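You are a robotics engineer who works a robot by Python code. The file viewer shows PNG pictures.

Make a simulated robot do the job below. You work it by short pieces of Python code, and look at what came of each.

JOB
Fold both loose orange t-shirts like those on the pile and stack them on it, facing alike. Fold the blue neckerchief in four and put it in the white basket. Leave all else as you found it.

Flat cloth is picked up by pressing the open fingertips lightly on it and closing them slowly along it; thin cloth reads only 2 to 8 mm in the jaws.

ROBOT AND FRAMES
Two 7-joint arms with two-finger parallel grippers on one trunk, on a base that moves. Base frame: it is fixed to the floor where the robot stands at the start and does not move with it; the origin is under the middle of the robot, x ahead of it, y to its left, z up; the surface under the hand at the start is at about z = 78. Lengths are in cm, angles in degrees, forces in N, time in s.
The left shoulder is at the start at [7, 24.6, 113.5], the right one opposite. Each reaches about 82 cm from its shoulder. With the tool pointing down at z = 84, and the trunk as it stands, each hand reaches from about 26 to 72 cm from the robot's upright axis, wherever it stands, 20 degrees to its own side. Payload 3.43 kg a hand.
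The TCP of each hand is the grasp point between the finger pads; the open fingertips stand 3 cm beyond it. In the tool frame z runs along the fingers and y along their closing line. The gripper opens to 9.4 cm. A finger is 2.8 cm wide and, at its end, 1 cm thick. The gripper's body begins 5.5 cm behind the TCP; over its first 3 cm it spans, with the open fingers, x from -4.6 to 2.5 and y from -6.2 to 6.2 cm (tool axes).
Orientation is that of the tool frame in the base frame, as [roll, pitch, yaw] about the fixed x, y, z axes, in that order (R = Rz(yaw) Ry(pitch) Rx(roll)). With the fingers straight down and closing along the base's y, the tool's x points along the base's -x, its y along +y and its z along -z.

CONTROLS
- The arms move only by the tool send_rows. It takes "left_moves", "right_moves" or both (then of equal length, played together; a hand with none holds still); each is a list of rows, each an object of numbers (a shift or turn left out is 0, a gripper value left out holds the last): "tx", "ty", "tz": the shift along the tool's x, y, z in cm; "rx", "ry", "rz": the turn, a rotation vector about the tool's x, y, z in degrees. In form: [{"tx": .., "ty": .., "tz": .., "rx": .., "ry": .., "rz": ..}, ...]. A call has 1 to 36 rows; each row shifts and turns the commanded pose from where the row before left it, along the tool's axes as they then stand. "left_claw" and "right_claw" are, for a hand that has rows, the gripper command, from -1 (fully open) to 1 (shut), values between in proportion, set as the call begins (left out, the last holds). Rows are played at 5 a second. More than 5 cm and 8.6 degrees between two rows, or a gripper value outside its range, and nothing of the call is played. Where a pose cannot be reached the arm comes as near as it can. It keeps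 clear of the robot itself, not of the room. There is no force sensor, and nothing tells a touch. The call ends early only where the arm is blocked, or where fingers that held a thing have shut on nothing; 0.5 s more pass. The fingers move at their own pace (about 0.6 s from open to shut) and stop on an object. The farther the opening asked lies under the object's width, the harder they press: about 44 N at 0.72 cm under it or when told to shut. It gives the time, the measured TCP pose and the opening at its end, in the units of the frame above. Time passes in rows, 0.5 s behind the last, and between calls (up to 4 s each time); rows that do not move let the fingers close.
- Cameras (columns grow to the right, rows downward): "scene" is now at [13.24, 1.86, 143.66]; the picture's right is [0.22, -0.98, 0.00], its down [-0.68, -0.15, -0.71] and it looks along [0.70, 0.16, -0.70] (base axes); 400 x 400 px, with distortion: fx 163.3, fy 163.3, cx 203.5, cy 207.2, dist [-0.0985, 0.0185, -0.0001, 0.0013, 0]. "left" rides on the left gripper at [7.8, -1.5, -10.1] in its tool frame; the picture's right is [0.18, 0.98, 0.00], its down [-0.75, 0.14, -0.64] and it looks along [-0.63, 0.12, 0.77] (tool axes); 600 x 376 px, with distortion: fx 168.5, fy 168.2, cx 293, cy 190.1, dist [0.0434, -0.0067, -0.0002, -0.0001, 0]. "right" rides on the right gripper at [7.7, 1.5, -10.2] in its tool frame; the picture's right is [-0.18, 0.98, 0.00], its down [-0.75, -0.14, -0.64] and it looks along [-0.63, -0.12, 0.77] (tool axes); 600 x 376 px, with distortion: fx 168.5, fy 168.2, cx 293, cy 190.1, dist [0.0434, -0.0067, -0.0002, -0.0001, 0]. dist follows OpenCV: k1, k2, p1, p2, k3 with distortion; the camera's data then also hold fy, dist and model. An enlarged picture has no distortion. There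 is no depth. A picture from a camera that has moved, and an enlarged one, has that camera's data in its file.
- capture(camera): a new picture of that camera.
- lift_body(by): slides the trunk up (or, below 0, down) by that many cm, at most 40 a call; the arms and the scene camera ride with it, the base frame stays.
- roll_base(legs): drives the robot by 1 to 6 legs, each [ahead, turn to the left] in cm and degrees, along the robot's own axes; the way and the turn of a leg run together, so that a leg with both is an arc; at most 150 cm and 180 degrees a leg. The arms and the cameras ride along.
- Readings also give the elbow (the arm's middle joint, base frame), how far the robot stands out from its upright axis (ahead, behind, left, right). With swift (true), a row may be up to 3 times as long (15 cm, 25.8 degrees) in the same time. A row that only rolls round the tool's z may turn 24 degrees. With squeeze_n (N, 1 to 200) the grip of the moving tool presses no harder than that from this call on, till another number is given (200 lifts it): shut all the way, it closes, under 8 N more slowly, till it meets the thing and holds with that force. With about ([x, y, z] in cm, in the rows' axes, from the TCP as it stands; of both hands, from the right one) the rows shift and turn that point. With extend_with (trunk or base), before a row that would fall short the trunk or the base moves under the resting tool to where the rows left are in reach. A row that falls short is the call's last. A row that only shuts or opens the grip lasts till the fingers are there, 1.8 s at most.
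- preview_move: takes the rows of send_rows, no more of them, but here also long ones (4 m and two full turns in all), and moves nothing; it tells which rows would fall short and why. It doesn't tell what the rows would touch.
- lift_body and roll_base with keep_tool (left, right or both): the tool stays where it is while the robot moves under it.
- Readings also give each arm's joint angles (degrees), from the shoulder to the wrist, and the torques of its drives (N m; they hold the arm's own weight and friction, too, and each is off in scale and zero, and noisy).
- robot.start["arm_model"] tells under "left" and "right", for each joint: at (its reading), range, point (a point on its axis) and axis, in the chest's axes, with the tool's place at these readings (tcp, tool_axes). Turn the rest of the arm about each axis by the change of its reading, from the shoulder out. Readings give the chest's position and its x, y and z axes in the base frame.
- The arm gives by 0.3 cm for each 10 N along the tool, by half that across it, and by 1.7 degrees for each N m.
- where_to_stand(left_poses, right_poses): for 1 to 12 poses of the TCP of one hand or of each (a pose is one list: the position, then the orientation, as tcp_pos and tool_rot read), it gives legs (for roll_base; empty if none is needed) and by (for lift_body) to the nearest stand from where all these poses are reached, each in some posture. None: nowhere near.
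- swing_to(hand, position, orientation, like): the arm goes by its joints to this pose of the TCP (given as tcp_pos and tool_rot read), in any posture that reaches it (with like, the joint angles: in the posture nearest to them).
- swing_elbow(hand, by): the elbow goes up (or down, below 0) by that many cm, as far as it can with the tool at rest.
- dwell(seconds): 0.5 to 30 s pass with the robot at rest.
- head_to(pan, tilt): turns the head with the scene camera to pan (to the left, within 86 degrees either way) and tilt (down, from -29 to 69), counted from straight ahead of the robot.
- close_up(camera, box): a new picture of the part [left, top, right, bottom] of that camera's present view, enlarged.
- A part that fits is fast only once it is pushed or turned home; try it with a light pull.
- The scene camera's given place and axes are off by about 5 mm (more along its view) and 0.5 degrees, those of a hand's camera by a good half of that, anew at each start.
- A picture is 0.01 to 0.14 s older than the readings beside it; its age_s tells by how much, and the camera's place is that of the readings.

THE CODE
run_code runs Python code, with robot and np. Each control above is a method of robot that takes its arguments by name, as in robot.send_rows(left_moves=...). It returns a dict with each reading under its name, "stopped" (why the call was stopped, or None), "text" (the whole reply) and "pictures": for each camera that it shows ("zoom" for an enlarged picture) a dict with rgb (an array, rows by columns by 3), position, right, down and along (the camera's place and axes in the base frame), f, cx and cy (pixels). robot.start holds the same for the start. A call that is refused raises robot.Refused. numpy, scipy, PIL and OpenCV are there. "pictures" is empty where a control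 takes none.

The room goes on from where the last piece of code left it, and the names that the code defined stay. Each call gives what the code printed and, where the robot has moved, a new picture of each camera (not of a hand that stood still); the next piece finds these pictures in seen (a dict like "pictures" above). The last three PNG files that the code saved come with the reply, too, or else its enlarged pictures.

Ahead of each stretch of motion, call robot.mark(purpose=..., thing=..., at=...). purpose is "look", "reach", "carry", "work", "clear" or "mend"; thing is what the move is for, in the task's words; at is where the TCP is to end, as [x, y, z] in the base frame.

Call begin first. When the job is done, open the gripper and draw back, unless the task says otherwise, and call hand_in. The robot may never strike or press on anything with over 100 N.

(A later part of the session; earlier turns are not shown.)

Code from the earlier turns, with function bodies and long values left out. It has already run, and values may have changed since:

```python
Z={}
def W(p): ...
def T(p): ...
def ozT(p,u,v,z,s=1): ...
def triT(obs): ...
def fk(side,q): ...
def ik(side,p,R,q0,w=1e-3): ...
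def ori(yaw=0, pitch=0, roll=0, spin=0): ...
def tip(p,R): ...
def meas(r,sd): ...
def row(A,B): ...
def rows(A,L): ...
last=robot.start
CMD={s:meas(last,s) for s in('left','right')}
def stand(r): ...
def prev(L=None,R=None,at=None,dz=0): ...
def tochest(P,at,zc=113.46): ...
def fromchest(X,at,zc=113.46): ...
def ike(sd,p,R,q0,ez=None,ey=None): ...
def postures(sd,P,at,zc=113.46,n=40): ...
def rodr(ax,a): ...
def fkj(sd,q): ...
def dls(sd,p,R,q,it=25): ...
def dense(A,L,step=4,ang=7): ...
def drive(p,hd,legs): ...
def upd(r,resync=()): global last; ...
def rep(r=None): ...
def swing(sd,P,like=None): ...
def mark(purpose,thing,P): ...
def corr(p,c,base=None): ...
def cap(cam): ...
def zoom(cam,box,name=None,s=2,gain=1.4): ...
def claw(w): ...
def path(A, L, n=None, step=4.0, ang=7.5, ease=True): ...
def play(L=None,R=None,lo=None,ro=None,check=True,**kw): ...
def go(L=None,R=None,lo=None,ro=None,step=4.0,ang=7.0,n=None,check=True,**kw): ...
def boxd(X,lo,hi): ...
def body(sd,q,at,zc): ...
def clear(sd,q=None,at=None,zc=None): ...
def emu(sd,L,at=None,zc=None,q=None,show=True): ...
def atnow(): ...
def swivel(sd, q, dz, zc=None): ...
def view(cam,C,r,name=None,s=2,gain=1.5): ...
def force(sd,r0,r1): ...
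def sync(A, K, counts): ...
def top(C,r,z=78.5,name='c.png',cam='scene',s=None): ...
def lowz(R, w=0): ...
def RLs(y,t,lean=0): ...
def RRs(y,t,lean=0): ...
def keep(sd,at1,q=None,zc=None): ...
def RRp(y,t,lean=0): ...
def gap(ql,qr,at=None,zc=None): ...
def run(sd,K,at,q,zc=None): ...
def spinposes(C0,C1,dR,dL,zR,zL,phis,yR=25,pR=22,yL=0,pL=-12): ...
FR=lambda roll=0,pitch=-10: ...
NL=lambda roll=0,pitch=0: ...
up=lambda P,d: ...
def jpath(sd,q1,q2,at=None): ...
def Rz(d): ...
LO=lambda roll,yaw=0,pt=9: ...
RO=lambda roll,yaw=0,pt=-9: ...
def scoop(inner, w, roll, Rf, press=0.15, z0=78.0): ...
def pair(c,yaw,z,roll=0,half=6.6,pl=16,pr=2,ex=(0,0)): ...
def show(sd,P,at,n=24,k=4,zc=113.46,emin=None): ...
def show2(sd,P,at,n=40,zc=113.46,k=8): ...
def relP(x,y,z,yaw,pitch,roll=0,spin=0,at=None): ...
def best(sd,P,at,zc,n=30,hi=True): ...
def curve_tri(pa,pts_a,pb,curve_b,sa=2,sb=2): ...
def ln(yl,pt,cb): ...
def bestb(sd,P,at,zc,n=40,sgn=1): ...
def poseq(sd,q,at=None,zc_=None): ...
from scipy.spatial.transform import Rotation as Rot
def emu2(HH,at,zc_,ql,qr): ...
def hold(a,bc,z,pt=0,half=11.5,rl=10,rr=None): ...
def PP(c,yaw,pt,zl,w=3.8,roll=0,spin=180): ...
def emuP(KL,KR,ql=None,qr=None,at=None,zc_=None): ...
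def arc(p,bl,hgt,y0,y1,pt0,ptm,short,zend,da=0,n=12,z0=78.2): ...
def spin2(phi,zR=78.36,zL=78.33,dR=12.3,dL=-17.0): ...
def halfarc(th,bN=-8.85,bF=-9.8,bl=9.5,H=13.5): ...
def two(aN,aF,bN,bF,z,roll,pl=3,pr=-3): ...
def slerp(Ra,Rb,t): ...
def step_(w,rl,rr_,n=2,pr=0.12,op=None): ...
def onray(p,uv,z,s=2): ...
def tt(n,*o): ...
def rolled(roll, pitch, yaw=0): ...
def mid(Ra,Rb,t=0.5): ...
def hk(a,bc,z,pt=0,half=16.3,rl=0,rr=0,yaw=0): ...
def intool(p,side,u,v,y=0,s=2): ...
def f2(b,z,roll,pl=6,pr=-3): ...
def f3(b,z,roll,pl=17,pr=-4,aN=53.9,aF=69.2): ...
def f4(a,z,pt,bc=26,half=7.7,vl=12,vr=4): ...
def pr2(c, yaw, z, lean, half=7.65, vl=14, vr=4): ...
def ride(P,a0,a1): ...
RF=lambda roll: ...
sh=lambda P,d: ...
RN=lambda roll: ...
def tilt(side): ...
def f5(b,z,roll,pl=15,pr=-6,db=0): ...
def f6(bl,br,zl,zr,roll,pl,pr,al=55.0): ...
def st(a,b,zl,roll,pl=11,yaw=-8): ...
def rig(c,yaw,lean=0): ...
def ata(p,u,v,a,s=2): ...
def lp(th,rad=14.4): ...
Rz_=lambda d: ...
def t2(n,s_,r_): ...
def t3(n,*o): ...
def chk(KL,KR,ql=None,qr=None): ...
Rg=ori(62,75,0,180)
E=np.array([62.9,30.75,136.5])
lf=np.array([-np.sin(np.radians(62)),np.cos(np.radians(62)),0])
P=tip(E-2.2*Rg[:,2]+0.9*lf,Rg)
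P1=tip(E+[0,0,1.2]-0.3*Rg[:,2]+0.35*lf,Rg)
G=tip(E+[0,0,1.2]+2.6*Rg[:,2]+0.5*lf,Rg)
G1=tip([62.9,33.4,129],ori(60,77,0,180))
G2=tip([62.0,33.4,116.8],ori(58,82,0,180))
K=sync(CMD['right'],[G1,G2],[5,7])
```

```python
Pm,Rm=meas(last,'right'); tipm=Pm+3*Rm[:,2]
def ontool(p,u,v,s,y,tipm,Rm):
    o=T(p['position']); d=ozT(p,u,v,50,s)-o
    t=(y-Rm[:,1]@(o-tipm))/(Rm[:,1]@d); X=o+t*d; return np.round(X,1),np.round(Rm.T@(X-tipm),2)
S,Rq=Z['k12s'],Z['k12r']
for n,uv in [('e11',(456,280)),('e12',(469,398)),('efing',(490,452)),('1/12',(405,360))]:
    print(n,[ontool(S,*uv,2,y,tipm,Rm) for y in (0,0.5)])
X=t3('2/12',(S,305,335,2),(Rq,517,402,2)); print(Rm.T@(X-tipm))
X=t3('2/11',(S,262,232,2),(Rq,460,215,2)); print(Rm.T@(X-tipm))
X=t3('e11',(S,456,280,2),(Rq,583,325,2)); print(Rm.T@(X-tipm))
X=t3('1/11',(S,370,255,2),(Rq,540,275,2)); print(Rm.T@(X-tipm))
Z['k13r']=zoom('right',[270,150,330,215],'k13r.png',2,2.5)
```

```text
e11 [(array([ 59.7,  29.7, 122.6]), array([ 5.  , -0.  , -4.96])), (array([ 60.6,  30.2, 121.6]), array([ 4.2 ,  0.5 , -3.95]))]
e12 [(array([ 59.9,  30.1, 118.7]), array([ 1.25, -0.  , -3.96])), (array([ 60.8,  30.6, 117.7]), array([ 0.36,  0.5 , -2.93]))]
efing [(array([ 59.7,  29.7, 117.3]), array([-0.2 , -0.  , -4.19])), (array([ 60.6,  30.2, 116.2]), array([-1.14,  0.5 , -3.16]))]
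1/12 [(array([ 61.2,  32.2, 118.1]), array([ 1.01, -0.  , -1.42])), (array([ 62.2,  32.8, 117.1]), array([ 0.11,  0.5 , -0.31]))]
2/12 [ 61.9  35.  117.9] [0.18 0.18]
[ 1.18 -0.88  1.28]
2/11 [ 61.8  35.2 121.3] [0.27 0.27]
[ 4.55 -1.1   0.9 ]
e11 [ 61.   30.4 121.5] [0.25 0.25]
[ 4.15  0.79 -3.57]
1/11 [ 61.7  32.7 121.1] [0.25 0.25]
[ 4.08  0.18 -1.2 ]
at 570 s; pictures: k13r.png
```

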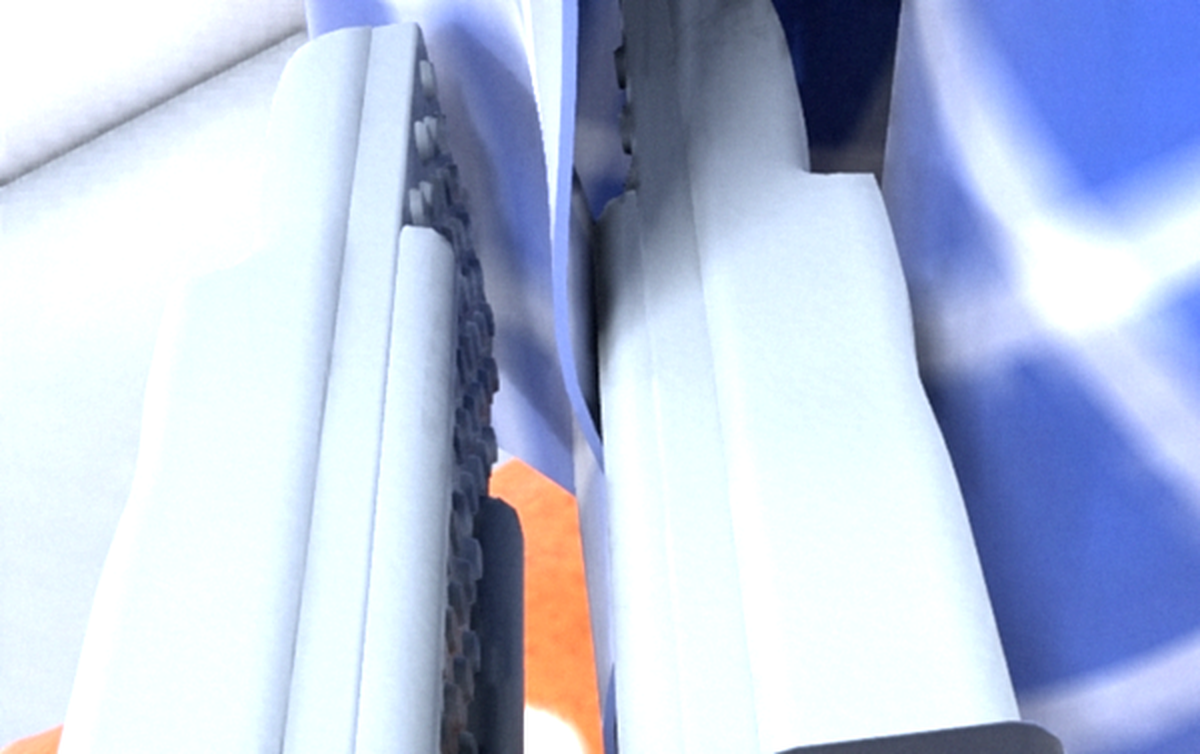

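```python
Pc,Rc=CMD['right']
G=(Pc+Rc@np.array([-2.3,0.1,-1.0]),Rc)
mark('mend','blue neckerchief',G)
go(R=[G],n=2)
Z['k14s']=view('scene',(62,32,115),5,'k14s.png',2,1.5)
Z['k14r']=zoom('right',[255,120,345,215],'k14r.png',2,2.0)
```

```text
at 572 s; pictures: scene, right, k14s.png, k14r.png
```

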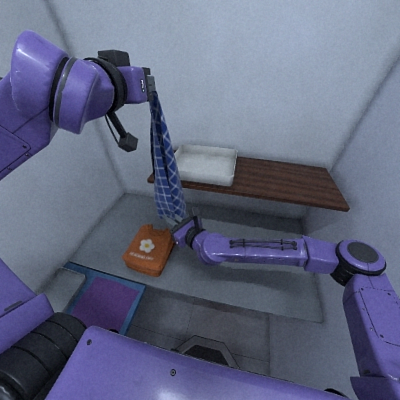

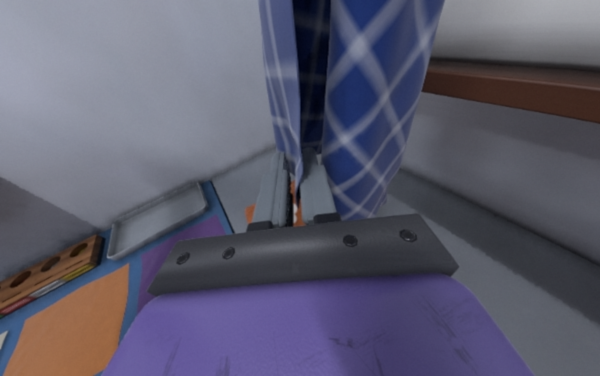

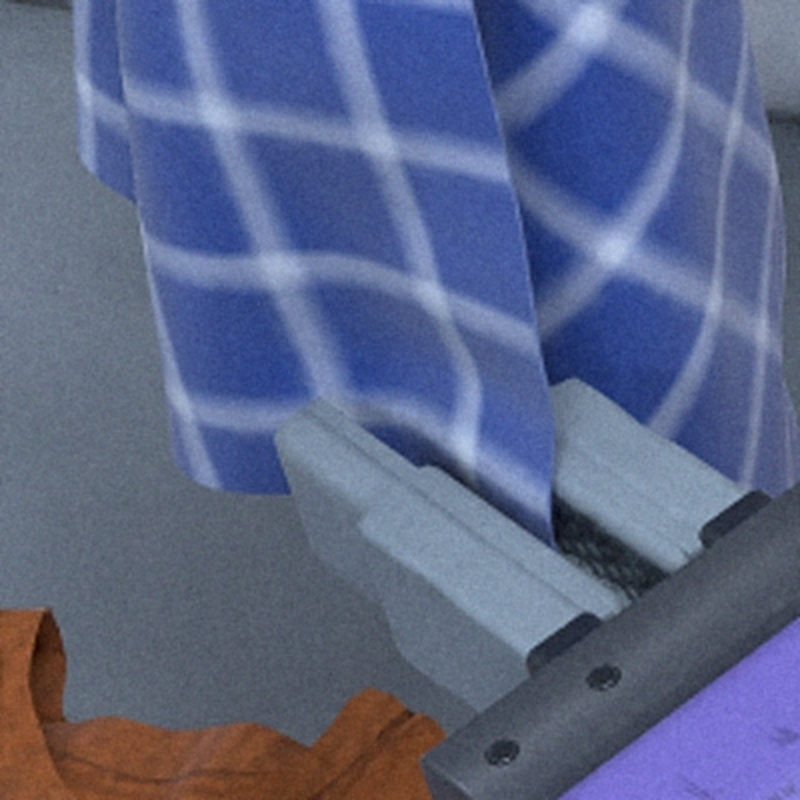

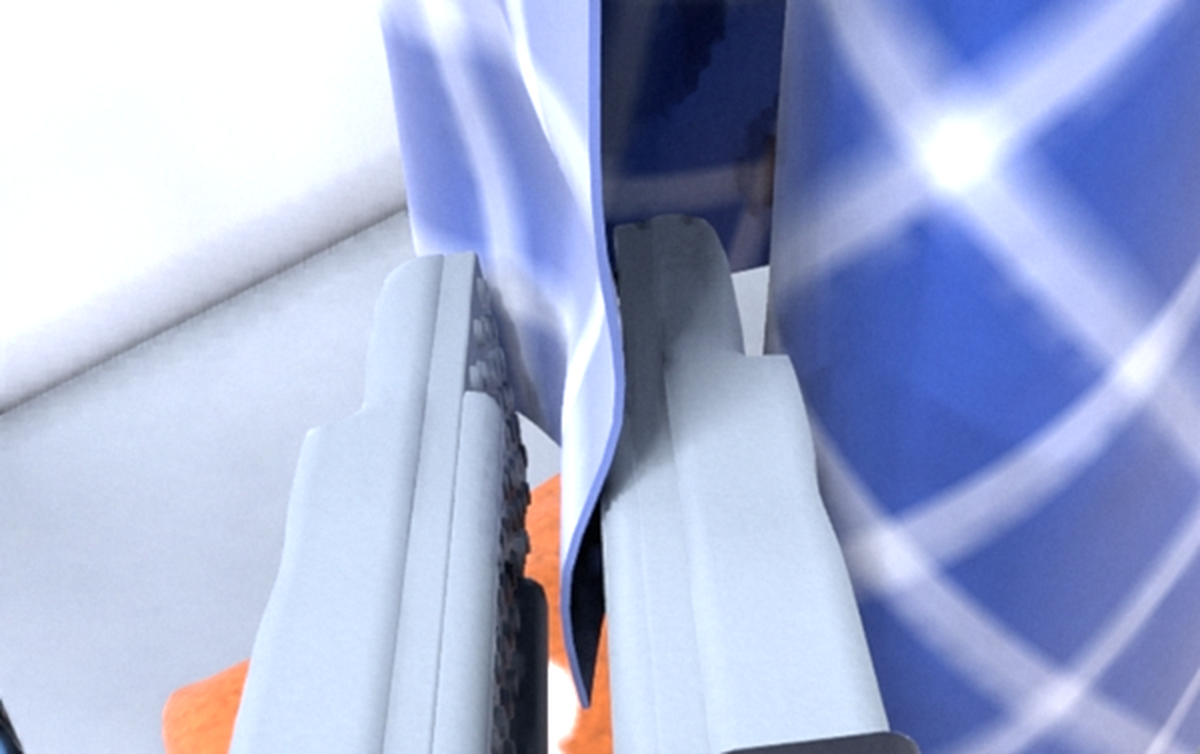

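```python
Pm,Rm=meas(last,'right'); tipm=Pm+3*Rm[:,2]
S,Rq=Z['k14s'],Z['k14r']
for n,s_,r_ in [('e13',(550,505),(570,560)),('e12',(533,340),(615,320)),('1/12',(432,298),(540,85)),('2/12',(282,272),(435,20))]:
    X=t3(n,(S,*s_,2),(Rq,*r_,2)); print('  ',np.round(Rm.T@(X-tipm),2))
for n,uv in [('e13',(550,505)),('e12',(533,340)),('1/13',(463,445))]:
    print(n,[ontool(S,*uv,2,y,tipm,Rm)[1] for y in (0,0.2,0.5)])
o=T(Rq['position']); d=ozT(Rq,587,708,50,2)-o; ot=Rm.T@(o-tipm); dt=Rm.T@d
for x in (-2,-1.4,-0.9,0): print('corner',np.round(ot+dt*(x-ot[0])/dt[0],2))
```

```text
e13 [ 59.5  28.8 115.6] [0.07 0.07]
   [ 0.28  0.22 -3.8 ]
e12 [ 60.7  29.2 117.7] [0.18 0.18]
   [ 2.46  1.02 -3.16]
1/12 [ 61.   30.8 118.6] [0.25 0.25]
   [ 3.55  0.42 -1.79]
2/12 [ 61.4  33.5 118.1] [0.23 0.23]
   [ 3.45 -0.67  0.76]
e13 [array([ 0.64, -0.  , -4.26]), array([ 0.25,  0.2 , -3.87]), array([-0.33,  0.5 , -3.27])]
e12 [array([ 4.5,  0. , -5.2]), array([ 4.16,  0.2 , -4.81]), array([ 3.64,  0.5 , -4.23])]
1/13 [array([ 0.56,  0.  , -1.96]), array([ 0.17,  0.2 , -1.54]), array([-0.41,  0.5 , -0.91])]
corner [-2.    0.01 -3.31]
corner [-1.4   0.1  -3.89]
corner [-0.9   0.18 -4.37]
corner [ 0.    0.31 -5.23]
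at 572 s; pictures: none, as the robot has not moved
```

```python
Pc,Rc=CMD['right']
G=(Pc+Rc@np.array([-0.1,0.1,-1.5]),Rc)
play(None,[G])
play(None,[G],ro=0,squeeze_n=30)
rep()
Z['k15s']=view('scene',(61,31,115),5,'k15s.png',2,1.5)
Z['k15r']=zoom('right',[255,120,345,215],'k15r.png',2,2.0)
```

```text
l tip [ 65.23  32.   153.17] d [-0.27  0.01  0.16] ang 0.4 op 0.17 q [ 146.   61.   85.  118.   38.   84. -141.] elb [ 30.  59. 139.] tq [10.43, -2.92, 5.38, -4.78]
r tip [ 60.54  30.82 114.92] d [-0.15 -0.08  0.14] ang 0.3 op 0.63 q [ 87.  18.  79. 111. -18.  42.  84.] elb [ 48. -21. 124.] tq [14.32, -0.88, 8.39, -0.26]
t 573.8 stand (array([13.  , 10.56]), np.float64(0.20000000000000018)) zc 125.94 out [52.0, 27.0, 55.0, 36.0] stopped None
at 575 s; pictures: scene, right, k15s.png, k15r.png
```

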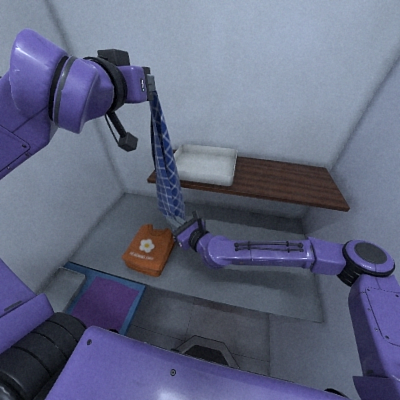

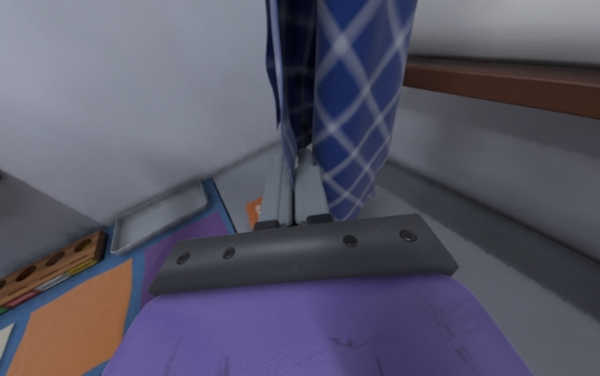

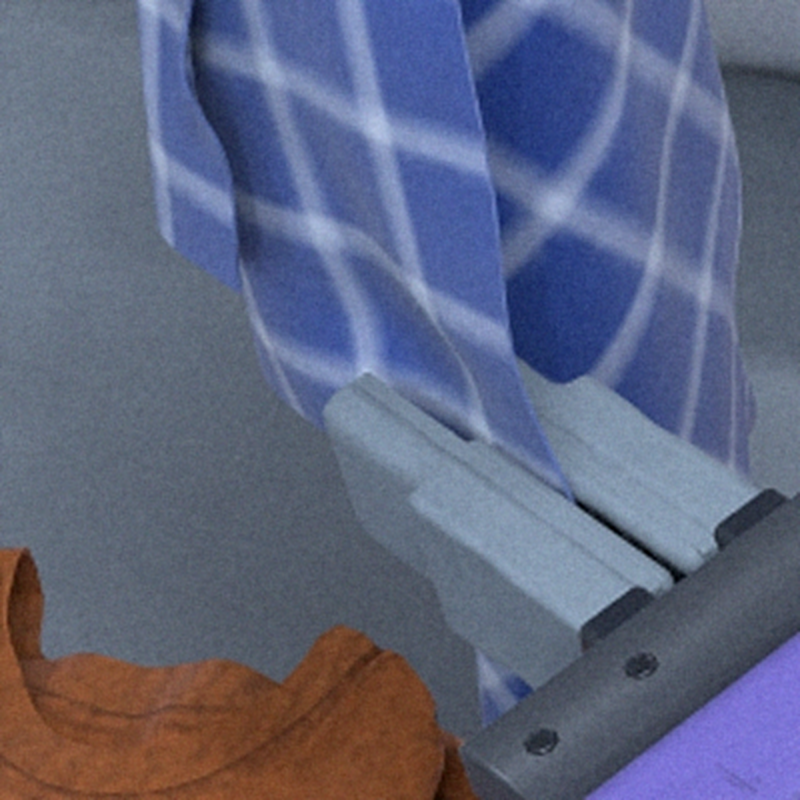

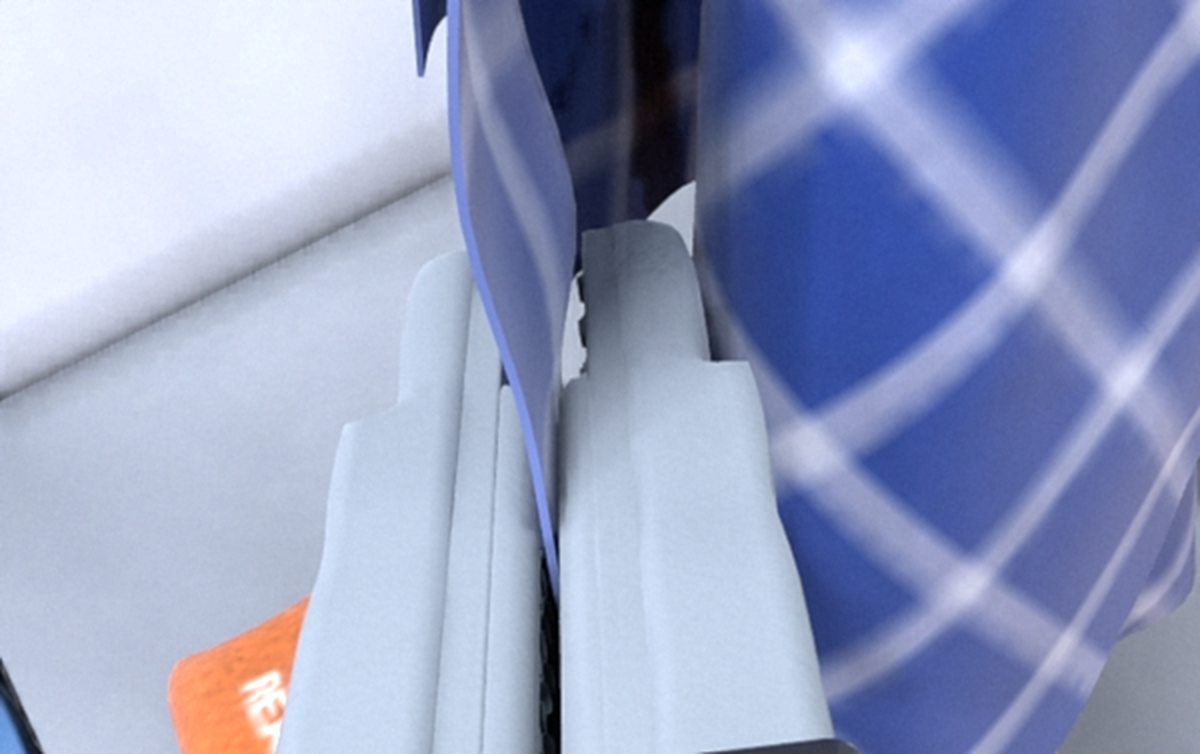

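```python
r=robot.dwell(seconds=0.5); upd(r); rep()
Z['k16s']=view('scene',(61,31,115),5,'k16s.png',2,1.5)
Z['k16r']=zoom('right',[255,120,345,215],'k16r.png',2,2.0)
```

```text
l tip [ 65.23  32.   153.17] d [-0.27  0.01  0.16] ang 0.4 op 0.17 q [ 146.   61.   85.  118.   38.   84. -141.] elb [ 30.  59. 139.] tq [10.66, -2.99, 5.17, -5.19]
r tip [ 60.54  30.83 114.91] d [-0.15 -0.07  0.13] ang 0.3 op 0.63 q [ 87.  18.  79. 111. -18.  42.  84.] elb [ 48. -21. 124.] tq [14.45, -0.3, 8.54, 0.11]
t 575.0 stand (array([13.  , 10.56]), np.float64(0.20000000000000018)) zc 125.94 out [52.0, 27.0, 55.0, 36.0] stopped None
at 575 s; pictures: scene, k16s.png, k16r.png
```

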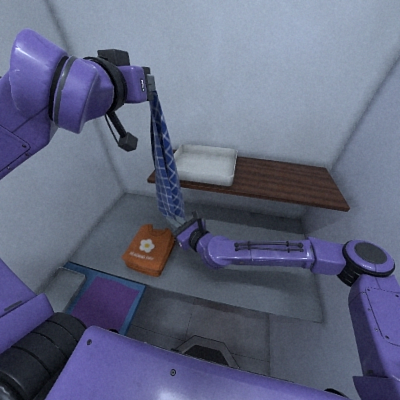

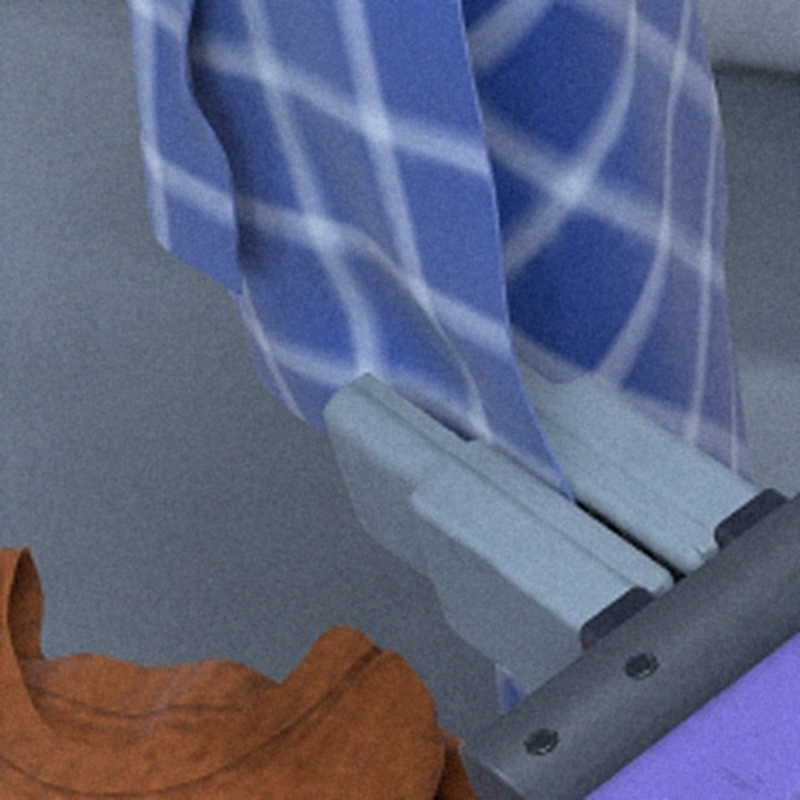

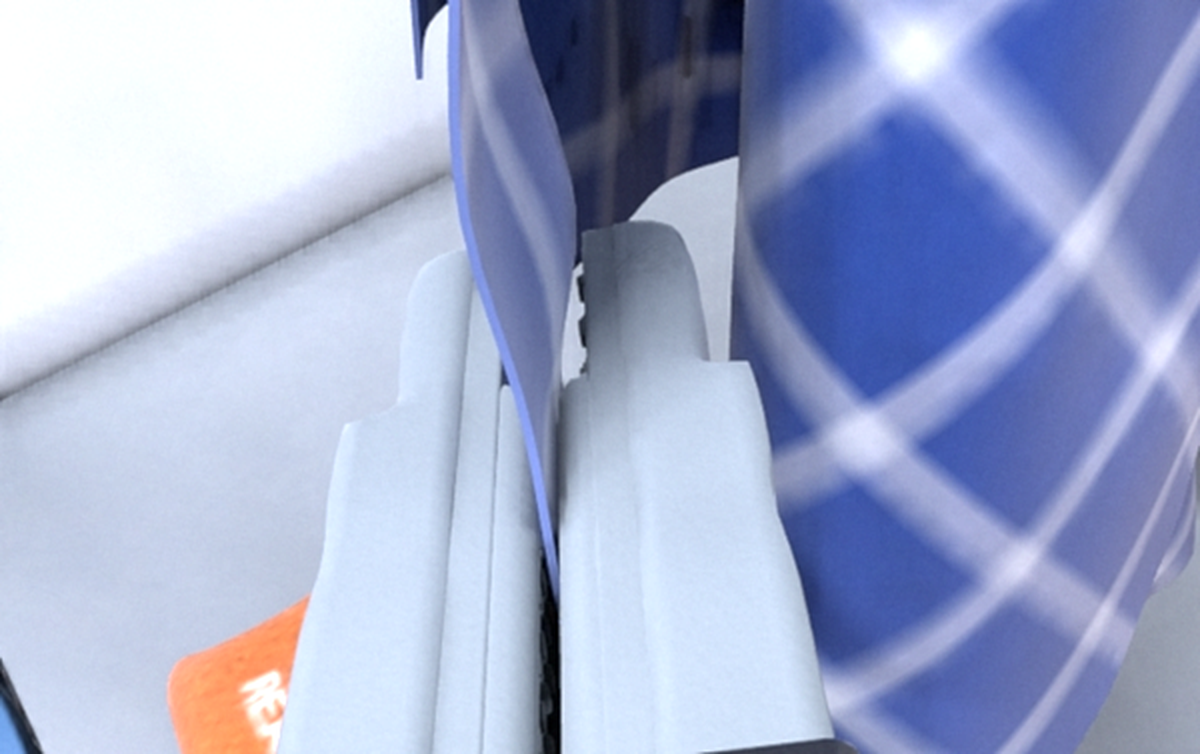

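```python
def hk2(a,bc,z,pt=0,half=18,rl=8,rr=12,dr=1.7,yaw=0):
    L,R=hk(a,bc,z,pt,half,rl,rr,yaw); return L,sh(R,dr*ori(yaw,pt)[:,2])
HL,HR=hk2(53.5,14.85,119,12,17.3)
A_,B_=CMD['left'],CMD['right']
KL=sync(A_,[tip((63,33,145),mid(A_[1],HL[1],0.35)),tip((58.5,33,131),mid(A_[1],HL[1],0.72)),HL],[7,7,6])
KR=sync(B_,[tip((59,23,120),mid(B_[1],HR[1],0.4)),tip((56,9,119),mid(B_[1],HR[1],0.78)),HR],[7,7,6])
def edgepts(Pl,Pr): return Pl[0]+Pl[1]@[1.4,0,0.7],Pr[0]+Pr[1]@[1.4,0,-1.0]
print('now',np.linalg.norm(np.subtract(*edgepts(A_,B_))))
print([round(float(np.linalg.norm(np.subtract(*edgepts(a,b)))),1) for a,b in zip(KL,KR)])
emuP(KL,KR)
print(robot.preview_move(left_moves=rows(CMD['left'],KL),right_moves=rows(CMD['right'],KR))['text'])
```

```text
now 35.62479154594153
[33.6, 31.5, 29.5, 27.7, 26.1, 24.7, 23.6, 22.8, 22.2, 21.7, 21.6, 21.9, 22.4, 23.2, 24.2, 25.3, 26.5, 27.8, 29.2, 30.7]
[ 65.  32. 152.] [ 146.   58.   84.  117.   36.   89. -138.] | [ 61.  30. 116.] [ 96.  19.  77. 113.  -5.  39.  81.] gap 16.6 shelf 36.7 16.2 wall 9.1 [0.0, 0.0]
[ 65.  32. 151.] [ 147.   56.   83.  117.   36.   94. -136.] | [ 60.  29. 117.] [105.  20.  73. 115.   8.  37.  78.] gap 14.3 shelf 36.9 16.4 wall 9.0 [0.0, 0.0]
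[ 65.  33. 150.] [ 148.   55.   82.  117.   36.   99. -133.] | [ 60.  28. 118.] [115.  19.  70. 115.  22.  32.  74.] gap 12.2 shelf 36.9 16.8 wall 9.1 [0.0, 0.0]
[ 64.  33. 149.] [ 149.   53.   82.  116.   36.  104. -131.] | [ 60.  27. 119.] [125.  18.  65. 115.  37.  27.  69.] gap 10.3 shelf 36.9 17.3 wall 9.7 [0.0, 0.0]
[ 64.  33. 148.] [ 149.   52.   81.  116.   36.  108. -128.] | [ 60.  26. 119.] [137.  15.  59. 115.  56.  19.  63.] gap 8.7 shelf 36.8 17.9 wall 11.0 [0.0, 0.0]
[ 63.  33. 146.] [ 149.   51.   80.  116.   37.  112. -126.] | [ 59.  24. 120.] [150.   8.  50. 114.  93.   8.  40.] gap 7.4 shelf 36.7 18.5 wall 14.1 [0.0, 0.0]
[ 63.  33. 145.] [ 149.   50.   80.  115.   38.  115. -123.] | [ 59.  23. 120.] [145.  14.  56. 113. 102.  22.  17.] gap 6.3 shelf 36.5 19.1 wall 11.2 [0.0, 0.0]
[ 63.  33. 143.] [ 149.   49.   79.  115.   39.  119. -120.] | [ 59.  21. 120.] [144.  17.  58. 113. 106.  31.   6.] gap 5.5 shelf 36.1 19.5 wall 10.1 [0.0, 0.0]
[ 62.  33. 142.] [ 148.   49.   79.  115.   39.  122. -117.] | [ 58.  20. 120.] [144.  18.  59. 113. 108.  38.  -2.] gap 4.8 shelf 35.6 20.0 wall 9.4 [0.0, 0.0]
[ 61.  33. 140.] [ 147.   48.   78.  116.   41.  125. -113.] | [ 58.  18. 120.] [145.  20.  59. 113. 109.  45.  -9.] gap 4.2 shelf 34.8 20.4 wall 8.7 [0.0, 0.0]
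[ 61.  33. 137.] [ 146.   49.   78.  117.   42.  127. -109.] | [ 57.  15. 120.] [146.  20.  59. 113. 110.  51. -15.] gap 3.6 shelf 33.5 20.8 wall 8.3 [0.0, 0.0]
[ 60.  33. 135.] [ 144.   49.   79.  118.   43.  129. -105.] | [ 57.  13. 119.] [148.  21.  58. 114. 111.  57. -21.] gap 3.3 shelf 32.1 21.1 wall 7.9 [0.0, 0.0]
[ 59.  33. 133.] [ 142.   50.   79.  119.   44.  130. -101.] | [ 56.  11. 119.] [149.  21.  57. 114. 111.  62. -26.] gap 3.2 shelf 30.8 21.4 wall 7.8 [0.0, 0.0]
[ 58.  33. 131.] [139.  51.  80. 119.  46. 131. -96.] | [ 56.   9. 119.] [151.  21.  56. 114. 111.  67. -30.] gap 3.3 shelf 29.5 21.6 wall 7.8 [0.0, 0.0]
[ 58.  33. 129.] [136.  52.  81. 121.  47. 132. -92.] | [ 56.   7. 119.] [152.  22.  54. 116. 110.  70. -33.] gap 3.7 shelf 28.2 21.8 wall 7.5 [0.0, 0.0]
[ 57.  33. 127.] [134.  53.  82. 122.  49. 132. -87.] | [ 55.   5. 119.] [154.  22.  53. 117. 109.  73. -36.] gap 4.4 shelf 27.1 21.9 wall 7.1 [0.0, 0.0]
[ 56.  33. 125.] [130.  55.  83. 123.  50. 131. -83.] | [ 55.   3. 118.] [155.  23.  51. 118. 108.  75. -39.] gap 5.2 shelf 26.0 22.0 wall 6.9 [0.0, 0.0]
[ 55.  33. 123.] [127.  56.  84. 125.  52. 130. -78.] | [ 55.   1. 118.] [157.  23.  49. 119. 107.  78. -42.] gap 6.2 shelf 24.9 22.0 wall 6.7 [0.0, 0.0]
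[ 54.  32. 121.] [123.  58.  86. 126.  54. 129. -73.] | [ 54.  -1. 118.] [158.  23.  47. 121. 106.  80. -44.] gap 7.4 shelf 24.0 22.0 wall 6.6 [0.0, 0.0]
[ 54.  32. 119.] [119.  60.  87. 128.  56. 127. -67.] | [ 54.  -2. 117.] [160.  23.  45. 122. 105.  82. -47.] gap 8.8 shelf 23.2 22.0 wall 6.5 [0.0, 0.0]
every row is in reach
at 575 s; pictures: scene
```

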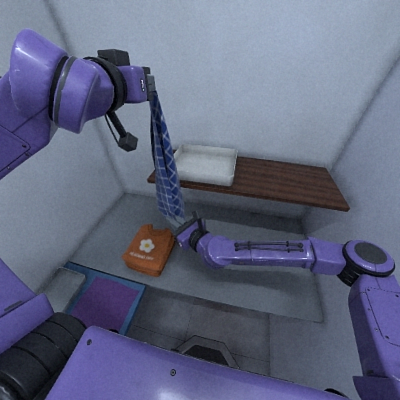

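```python
HL,HR=hk2(53.5,14.85,118,12,19.0)
KL=sync(A_,[tip((63,34,146),mid(A_[1],HL[1],0.35)),tip((58.5,34.5,132),mid(A_[1],HL[1],0.75)),HL],[7,7,6])
KR=sync(B_,[tip((60,20,118),mid(B_[1],HR[1],0.45)),tip((57,4.5,117),mid(B_[1],HR[1],0.82)),HR],[7,7,6])
print([round(float(np.linalg.norm(np.subtract(*edgepts(a,b)))),1) for a,b in zip(KL,KR)])
emuP(KL,KR)
print(robot.preview_move(left_moves=rows(CMD['left'],KL),right_moves=rows(CMD['right'],KR))['text'])
```

```text
[34.2, 32.8, 31.5, 30.2, 29.2, 28.4, 27.8, 27.5, 27.4, 27.5, 27.9, 28.4, 29.0, 29.6, 30.3, 31.0, 31.7, 32.5, 33.3, 34.1]
[ 65.  32. 152.] [ 146.   58.   84.  117.   37.   89. -138.] | [ 61.  30. 116.] [ 96.  20.  76. 114.  -4.  39.  81.] gap 17.3 shelf 36.9 16.0 wall 8.7 [0.0, 0.0]
[ 65.  33. 152.] [ 148.   57.   83.  116.   37.   94. -136.] | [ 61.  28. 116.] [106.  21.  72. 115.   9.  35.  78.] gap 15.7 shelf 37.1 15.9 wall 8.3 [0.0, 0.0]
[ 65.  33. 151.] [ 148.   55.   83.  116.   37.   99. -134.] | [ 61.  27. 117.] [117.  21.  67. 116.  24.  30.  74.] gap 14.2 shelf 37.3 16.1 wall 8.4 [0.0, 0.0]
[ 64.  33. 150.] [ 149.   54.   82.  115.   37.  103. -132.] | [ 60.  25. 117.] [128.  19.  61. 116.  40.  23.  69.] gap 13.0 shelf 37.4 16.4 wall 9.2 [0.0, 0.0]
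[ 64.  34. 149.] [ 150.   53.   81.  115.   37.  108. -130.] | [ 60.  24. 118.] [142.  13.  52. 115.  61.  12.  63.] gap 11.9 shelf 37.4 16.7 wall 11.7 [0.0, 0.0]
[ 63.  34. 147.] [ 150.   52.   80.  114.   37.  112. -128.] | [ 60.  22. 118.] [163.  -6.  36. 115.  80. -15.  74.] gap 11.0 shelf 37.3 17.1 wall 16.0 [0.0, 0.0]
[ 63.  34. 146.] [ 150.   51.   80.  114.   38.  115. -125.] | [ 60.  20. 118.] [166.  -7.  34. 114.  53. -18. 102.] gap 10.3 shelf 37.2 17.4 wall 16.0 [0.0, 0.0]
[ 63.  34. 145.] [ 150.   50.   79.  113.   39.  119. -123.] | [ 60.  18. 118.] [166.  -4.  34. 114.  33. -22. 119.] gap 10.0 shelf 36.9 17.7 wall 16.0 [0.0, 0.0]
[ 62.  34. 143.] [ 150.   49.   78.  113.   40.  123. -119.] | [ 59.  16. 118.] [166.  -1.  35. 114.  16. -26. 134.] gap 9.8 shelf 36.5 18.0 wall 16.0 [0.0, 0.0]
[ 61.  34. 141.] [ 149.   49.   78.  114.   41.  126. -116.] | [ 59.  13. 118.] [166.   2.  35. 115.   4. -31. 144.] gap 9.6 shelf 35.9 18.4 wall 16.0 [0.0, 0.0]
[ 61.  34. 139.] [ 147.   50.   78.  114.   42.  128. -112.] | [ 59.  11. 118.] [167.   3.  34. 115.   0. -36. 148.] gap 9.5 shelf 34.5 18.7 wall 15.9 [0.0, 0.0]
[ 60.  34. 136.] [ 145.   50.   78.  115.   44.  130. -108.] | [ 58.   9. 117.] [167.   6.  35. 116.  -6. -42. 153.] gap 9.5 shelf 33.1 19.1 wall 14.7 [0.0, 0.0]
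[ 59.  34. 134.] [ 143.   51.   79.  116.   45.  132. -104.] | [ 57.   6. 117.] [167.   8.  35. 117. -11. -48. 157.] gap 9.5 shelf 31.6 19.4 wall 13.7 [0.0, 0.0]
[ 58.  34. 132.] [141.  52.  79. 117.  47. 133. -99.] | [ 57.   4. 117.] [167.   9.  35. 117. -14. -53. 160.] gap 9.6 shelf 30.1 19.7 wall 13.2 [0.0, 0.0]
[ 58.  34. 130.] [138.  54.  80. 119.  48. 133. -95.] | [ 57.   3. 117.] [167.  11.  36. 118. -17. -56. 162.] gap 9.9 shelf 28.7 20.0 wall 12.2 [0.0, 0.0]
[ 57.  34. 128.] [135.  56.  81. 121.  49. 133. -90.] | [ 56.   1. 117.] [167.  13.  36. 120. -19. -59. 164.] gap 10.2 shelf 27.3 20.3 wall 11.2 [0.0, 0.0]
[ 56.  34. 125.] [131.  58.  82. 123.  51. 132. -85.] | [ 55.  -0. 117.] [167.  15.  36. 121. -22. -63. 166.] gap 10.6 shelf 26.0 20.6 wall 10.3 [0.0, 0.0]
[ 55.  34. 123.] [128.  60.  83. 125.  52. 130. -80.] | [ 55.  -2. 117.] [167.  16.  36. 122. -23. -66. 167.] gap 11.0 shelf 24.8 20.9 wall 9.6 [0.0, 0.0]
[ 54.  34. 120.] [124.  62.  84. 127.  54. 128. -74.] | [ 54.  -3. 116.] [167.  17.  36. 123. -25. -69. 169.] gap 11.5 shelf 23.6 21.2 wall 9.0 [0.0, 0.0]
[ 54.  34. 118.] [120.  64.  85. 129.  56. 125. -69.] | [ 54.  -4. 116.] [167.  18.  37. 124. -26. -72. 170.] gap 12.1 shelf 22.7 21.5 wall 8.6 [0.0, 0.0]
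every row is in reach
at 575 s; pictures: scene
```

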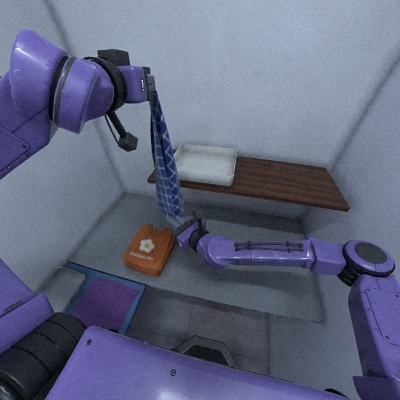

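```python
def scan(KL,KR):
    ql=np.array(last['left_joint angles']);qr=np.array(last['right_joint angles']);zc=last['chest position'][2];Q=[];w=[];g=[]
    for a,b in zip(KL,KR):
        ql=emu('left',[a],q=ql,show=False);qr=emu('right',[b],q=qr,show=False);Q.append(qr);w.append(clear('right',qr)['wall']);g.append(gap(ql,qr,atnow(),zc))
    Q=np.array(Q); st_=max(np.degrees(Rot.from_matrix(a[1].T@b[1]).magnitude()) for a,b in zip(KR,KR[1:]))
    print('minq6',Q[:,5].min().round(),'maxstep',np.abs(np.diff(Q,axis=0)).max().round(),'wall',min(w),'gap',min(g),'end',Q[-1].round(),'rot',round(st_,1))
for y1,p1,s1,y2,p2,s2 in [(30,62,165,10,35,120),(25,58,155,8,32,115),(35,65,170,12,38,125),(20,60,160,5,35,120)]:
    KR=sync(B_,[tip((60,20,118),ori(y1,p1,0,s1)),tip((57,4.5,117),ori(y2,p2,-5,s2)),HR],[7,7,6])
    scan(KL,KR)
```

```text
minq6 47.0 maxstep 9.0 wall 0.3 gap 9.5 end [144.  37.  58. 124.  83.  98. -46.] rot 6.6
minq6 47.0 maxstep 9.0 wall 0.7 gap 9.0 end [145.  36.  57. 124.  84.  97. -45.] rot 6.0
minq6 46.0 maxstep 11.0 wall -0.0 gap 10.0 end [145.  36.  57. 124.  84.  97. -45.] rot 6.8
minq6 49.0 maxstep 9.0 wall -0.2 gap 9.0 end [140.  39.  62. 124.  79. 102. -46.] rot 6.3
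at 575 s; pictures: none, as the robot has not moved
```

```python
for t in (0.2,0.35,0.5):
  for (b1,z1),(b2,z2) in [((22,120),(6,119)),((23,122),(7,121))]:
    Ra=mid(mid(B_[1],HR[1],0.45),ori(30,62,0,165),t); Rb=mid(mid(B_[1],HR[1],0.82),ori(10,35,-5,120),t)
    KR=sync(B_,[tip((60,b1,z1),Ra),tip((57,b2,z2),Rb),HR],[7,7,6])
    print(t,b1,z1,end=' '); scan(KL,KR)
```

```text
0.2 22 120 minq6 24.0 maxstep 20.0 wall 4.8 gap 6.7 end [159.  27.  44. 124. 101.  82. -46.] rot 5.6
0.2 23 122 minq6 26.0 maxstep 21.0 wall 4.4 gap 4.7 end [158.  28.  45. 124.  99.  83. -46.] rot 5.6
0.35 22 120 minq6 35.0 maxstep 14.0 wall 3.8 gap 6.7 end [156.  29.  47. 124.  97.  85. -46.] rot 5.6
0.35 23 122 minq6 35.0 maxstep 15.0 wall 3.5 gap 4.6 end [155.  30.  47. 124.  96.  86. -45.] rot 5.6
0.5 22 120 minq6 43.0 maxstep 12.0 wall 3.0 gap 6.6 end [154.  31.  49. 124.  94.  87. -45.] rot 5.9
0.5 23 122 minq6 43.0 maxstep 12.0 wall 2.8 gap 4.5 end [153.  32.  50. 124.  93.  88. -45.] rot 5.9
at 575 s; pictures: none, as the robot has not moved
```

```python
bc=13.7
HL,HR=hk2(54,bc,117.5,12,19.0,rl=6,rr=10)
t=0.18
Ra=mid(mid(B_[1],HR[1],0.45),ori(30,62,0,165),t); Rb=mid(mid(B_[1],HR[1],0.82),ori(10,35,-5,120),t)
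KL=sync(A_,[tip((63,34,146),mid(A_[1],HL[1],0.35)),tip((58.5,34,132),mid(A_[1],HL[1],0.75)),HL],[7,7,6])
KR=sync(B_,[tip((60,22,120),Ra),tip((57,6,119),Rb),HR],[7,7,6])
scan(KL,KR); ql,qr=chk(KL,KR)
print([round(float(np.linalg.norm(np.subtract(*edgepts(a,b)))),1) for a,b in zip(KL,KR)])
keys=[(54,114.6,12),(57.5,111,16),(64,105,24),(71,99.5,33),(77,95,40),(73,95.5,40),(67,94,42),(61.5,89.5,44),(57.5,84.6,45),(56.5,80.6,45)]
KK=[hk2(a,bc,z,pt,19.5,6,10) for a,z,pt in keys]
KL3=sync(HL,[k[0] for k in KK],[2]*len(KK)); KR3=sync(HR,[k[1] for k in KK],[2]*len(KK))
emuP(KL3,KR3,ql,qr)
```

```text
minq6 22.0 maxstep 22.0 wall 3.4 gap 6.9 end [159.  29.  41. 125. 101.  79. -47.] rot 5.5
wall 3.4 gap 6.9 shelf 16.1 err 0.0 [118.  63.  86. 129.  57. 122. -67.] [159.  29.  41. 125. 101.  79. -47.]
[33.8, 31.9, 30.2, 28.6, 27.2, 26.1, 25.3, 24.8, 24.5, 24.5, 24.8, 25.4, 26.2, 27.2, 28.3, 29.4, 30.6, 31.8, 33.0, 34.3]
[ 54.  33. 116.] [116.  64.  85. 130.  56. 120. -66.] | [ 54.  -6. 114.] [158.  30.  40. 126.  99.  77. -45.] gap 13.6 shelf 21.4 20.3 wall 3.3 [0.0, 0.0]
[ 54.  33. 115.] [114.  65.  84. 131.  55. 118. -64.] | [ 54.  -6. 113.] [157.  29.  39. 127.  98.  75. -43.] gap 13.9 shelf 20.7 19.8 wall 3.4 [0.0, 0.0]
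[ 55.  33. 113.] [112.  65.  83. 131.  52. 115. -62.] | [ 56.  -6. 111.] [154.  28.  38. 127.  95.  71. -39.] gap 13.9 shelf 19.4 18.5 wall 4.0 [0.0, 0.0]
[ 58.  33. 111.] [109.  64.  82. 129.  49. 110. -60.] | [ 58.  -6. 109.] [150.  26.  37. 125.  92.  67. -35.] gap 13.9 shelf 17.0 16.1 wall 5.0 [0.0, 0.0]
[ 60.  33. 108.] [104.  62.  80. 127.  44. 103. -56.] | [ 61.  -6. 107.] [145.  23.  35. 122.  85.  60. -28.] gap 13.9 shelf 14.2 13.4 wall 6.4 [0.0, 0.0]
[ 64.  33. 105.] [ 99.  60.  78. 122.  39.  95. -52.] | [ 65.  -6. 103.] [139.  19.  32. 117.  78.  55. -20.] gap 13.9 shelf 11.2 10.5 wall 8.1 [0.0, 0.0]
[ 68.  33. 102.] [ 94.  57.  77. 117.  34.  88. -48.] | [ 68.  -6. 101.] [133.  15.  30. 111.  70.  51. -12.] gap 13.9 shelf 8.6 8.0 wall 9.7 [0.0, 0.0]
[ 71.  33. 100.] [ 90.  54.  77. 111.  28.  81. -43.] | [72. -6. 98.] [126.  13.  29. 105.  62.  48.  -4.] gap 13.9 shelf 6.8 6.5 wall 11.2 [0.0, 0.0]
[75. 33. 97.] [ 85.  49.  77. 103.  25.  73. -39.] | [76. -6. 95.] [119.  10.  28.  95.  56.  46.   0.] gap 13.9 shelf 5.9 6.3 wall 12.4 [0.0, 0.0]
[77. 33. 95.] [ 82.  47.  77.  98.  21.  69. -36.] | [78. -6. 94.] [114.   8.  27.  90.  50.  45.   5.] gap 13.9 shelf 6.4 7.1 wall 13.2 [0.0, 0.0]
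[76. 33. 95.] [ 83.  49.  76. 102.  19.  70. -35.] | [77. -6. 94.] [116.   9.  27.  94.  48.  46.   8.] gap 13.9 shelf 7.0 7.5 wall 13.0 [0.0, 0.0]
[73. 33. 96.] [ 83.  52.  75. 108.  17.  73. -33.] | [74. -6. 94.] [119.  10.  27. 101.  44.  49.  12.] gap 14.0 shelf 8.6 8.8 wall 12.6 [0.0, 0.0]
[70. 33. 95.] [ 83.  55.  74. 115.  11.  75. -29.] | [71. -6. 94.] [120.  10.  26. 107.  37.  53.  19.] gap 13.9 shelf 11.4 11.3 wall 12.5 [0.0, 0.0]
[67. 33. 94.] [ 81.  58.  72. 121.   5.  78. -26.] | [68. -6. 93.] [120.   9.  26. 113.  30.  58.  25.] gap 13.9 shelf 14.7 14.5 wall 12.7 [0.0, 0.0]
[64. 33. 92.] [ 78.  60.  69. 124.  -3.  79. -21.] | [65. -6. 91.] [117.   8.  25. 117.  23.  63.  31.] gap 13.9 shelf 18.4 18.2 wall 13.4 [0.0, 0.0]
[62. 33. 90.] [ 75.  60.  66. 126. -12.  81. -16.] | [63. -6. 88.] [113.   5.  23. 118.  16.  69.  36.] gap 13.9 shelf 22.2 22.0 wall 14.6 [0.0, 0.0]
[59. 33. 87.] [ 71.  60.  63. 126. -19.  82. -12.] | [60. -6. 86.] [108.   3.  22. 119.  12.  74.  40.] gap 13.9 shelf 25.7 25.2 wall 15.8 [0.0, 0.0]
[58. 33. 85.] [ 67.  58.  61. 125. -25.  83.  -9.] | [59. -6. 83.] [103.   0.  21. 117.   8.  78.  42.] gap 13.9 shelf 28.5 24.9 wall 16.0 [0.0, 0.0]
[57. 33. 82.] [ 65.  57.  61. 122. -28.  82.  -6.] | [58. -6. 81.] [ 99.  -1.  20. 114.   6.  79.  44.] gap 13.9 shelf 30.4 24.3 wall 16.0 [0.0, 0.0]
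[56. 33. 81.] [ 63.  55.  60. 119. -29.  81.  -4.] | [58. -6. 79.] [ 96.  -2.  19. 111.   5.  79.  44.] gap 13.9 shelf 31.9 23.9 wall 16.0 [0.0, 0.0]
at 575 s; pictures: none, as the robot has not moved
```

```python
mark('mend','blue neckerchief',HL)
play(KL,KR)
rep(); print(clear('right'))
Z['k17s']=view('scene',(54,14,100),24,'k17s.png',3,1.5)
```

```text
l tip [ 53.78  32.65 117.64] d [-0.24 -0.07  0.13] ang 0.5 op 0.17 q [118.  64.  86. 130.  56. 123. -68.] elb [ 34.  59. 133.] tq [13.13, -1.1, 5.96, -2.85]
r tip [ 54.15  -5.37 115.88] d [-0.22 -0.08  0.04] ang 0.4 op 0.61 q [156.  32.  45. 126.  97.  82. -46.] elb [ 32. -28. 149.] tq [9.73, -1.24, 4.21, -6.15]
t 580.0 stand (array([13.  , 10.56]), np.float64(0.20000000000000018)) zc 126.06 out [44.0, 27.0, 56.0, 46.0] stopped None
{'shelf': 21.2, 'wall': 2.6, 'table': 42.1}
at 581 s; pictures: scene, right, left, k17s.png
```

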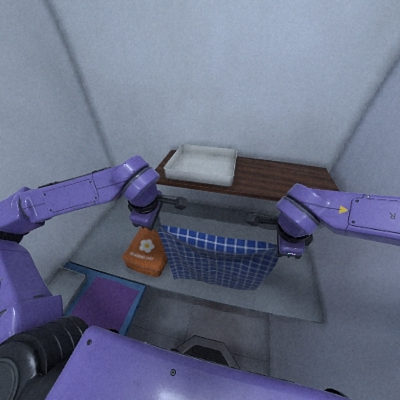

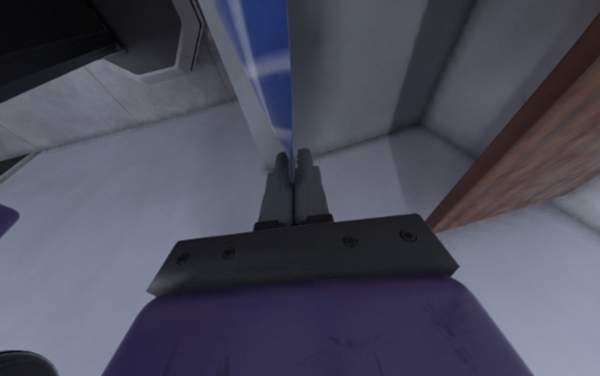

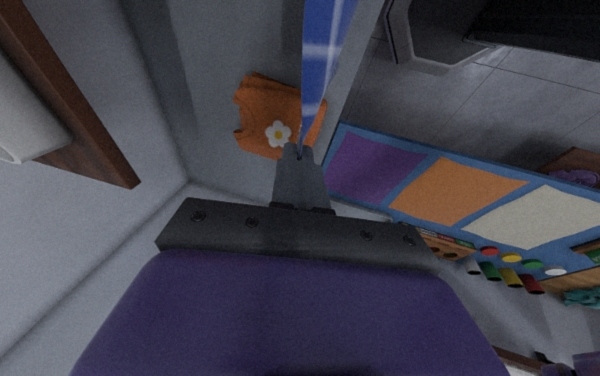

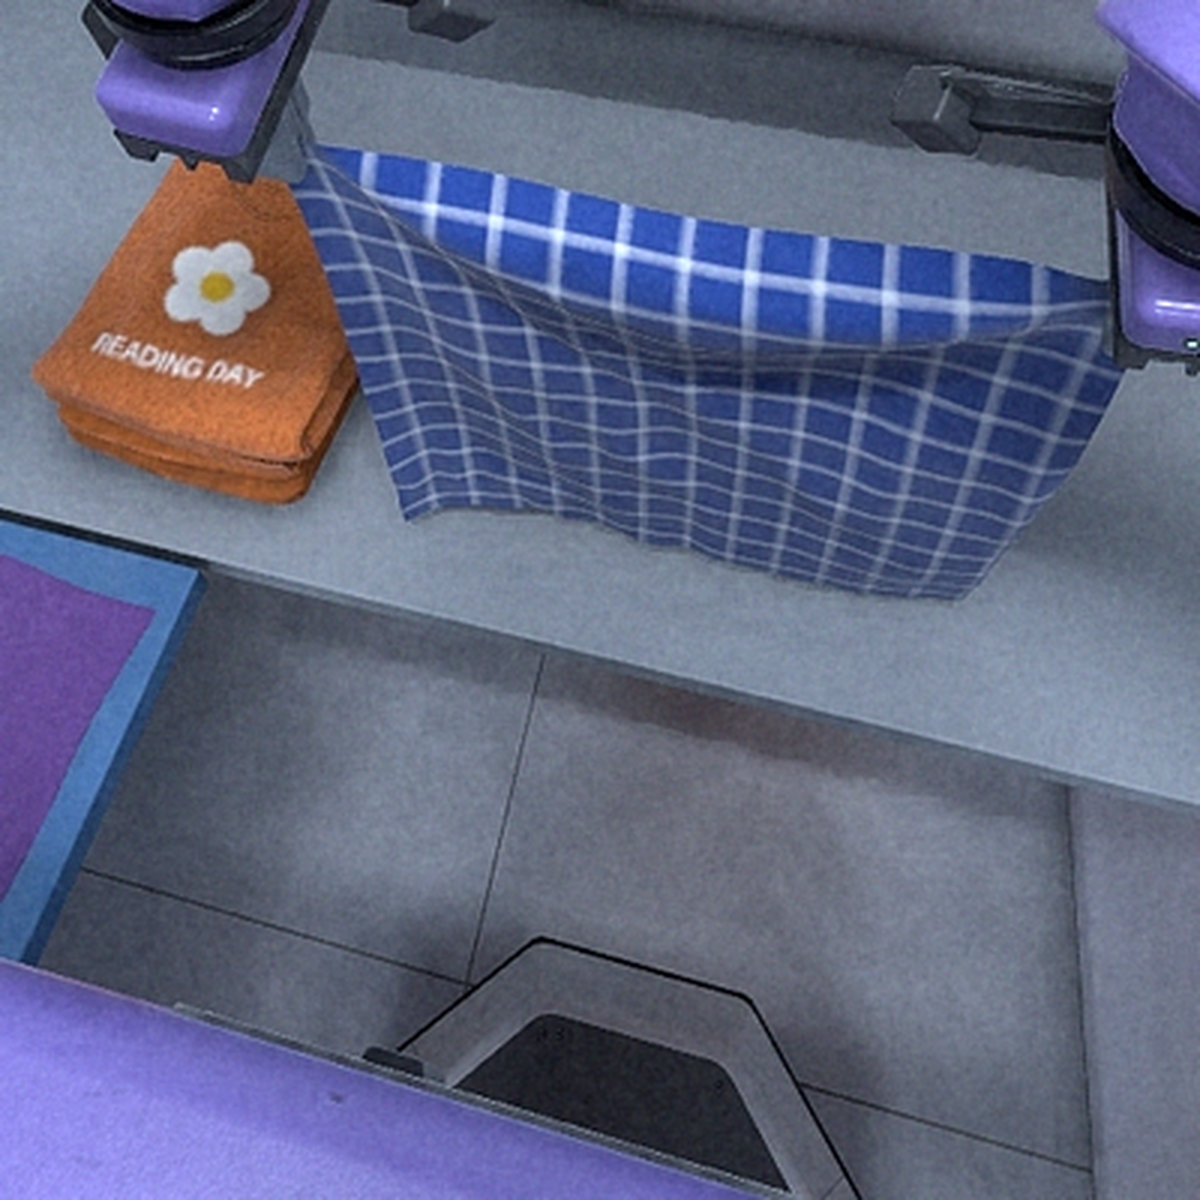

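```python
S=Z['k17s']
for uv in [(315,146),(371,153),(437,163),(501,175),(565,189),(628,203),(690,216),(757,227),(824,236),(892,244),(964,253),(1040,265),(1105,280)]:
    print(ata(S,*uv,53.6,3),ata(S,*uv,54.6,3))
for uv in [(408,521),(480,507),(570,516),(690,547),(820,590),(965,600)]:
    print(np.round(ozT(S,*uv,78,3),1),np.round(ozT(S,*uv,80,3),1))
Z['k18r']=zoom('right',[190,0,350,190],'k18r.png',2,2.5)
Z['k18l']=zoom('left',[250,0,410,190],'k18l.png',2,2.5)
Z['k18s']=view('scene',(54,14,78),22,'k18s.png',3,1.6)
```

```text
[ 53.6  30.8 119. ] [ 54.6  31.5 117.6]
[ 53.6  28.1 119.2] [ 54.6  28.7 117.8]
[ 53.6  25.  119.3] [ 54.6  25.5 117.9]
[ 53.6  22.1 119.3] [ 54.6  22.5 117.9]
[ 53.6  19.3 119.1] [ 54.6  19.5 117.7]
[ 53.6  16.5 118.9] [ 54.6  16.6 117.5]
[ 53.6  13.8 118.7] [ 54.6  13.9 117.3]
[ 53.6  10.9 118.8] [ 54.6  10.9 117.4]
[ 53.6   8.1 119. ] [ 54.6   8.  117.6]
[ 53.6   5.4 119.3] [ 54.6   5.2 117.9]
[ 53.6   2.6 119.5] [ 54.6   2.2 118.2]
[ 53.6  -0.4 119.6] [ 54.6  -0.8 118.3]
[ 53.6  -3.  119.4] [ 54.6  -3.5 118. ]
[52.8 31.4 78. ] [52.1 30.9 80. ]
[54.8 26.7 78. ] [54.1 26.4 80. ]
[55.6 20.3 78. ] [54.8 20.1 80. ]
[55.3 11.7 78. ] [54.6 11.7 80. ]
[54.4  2.6 78. ] [53.7  2.9 80. ]
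[55.9 -7.  78. ] [55.1 -6.5 80. ]
at 582 s; pictures: k18r.png, k18l.png, k18s.png
```

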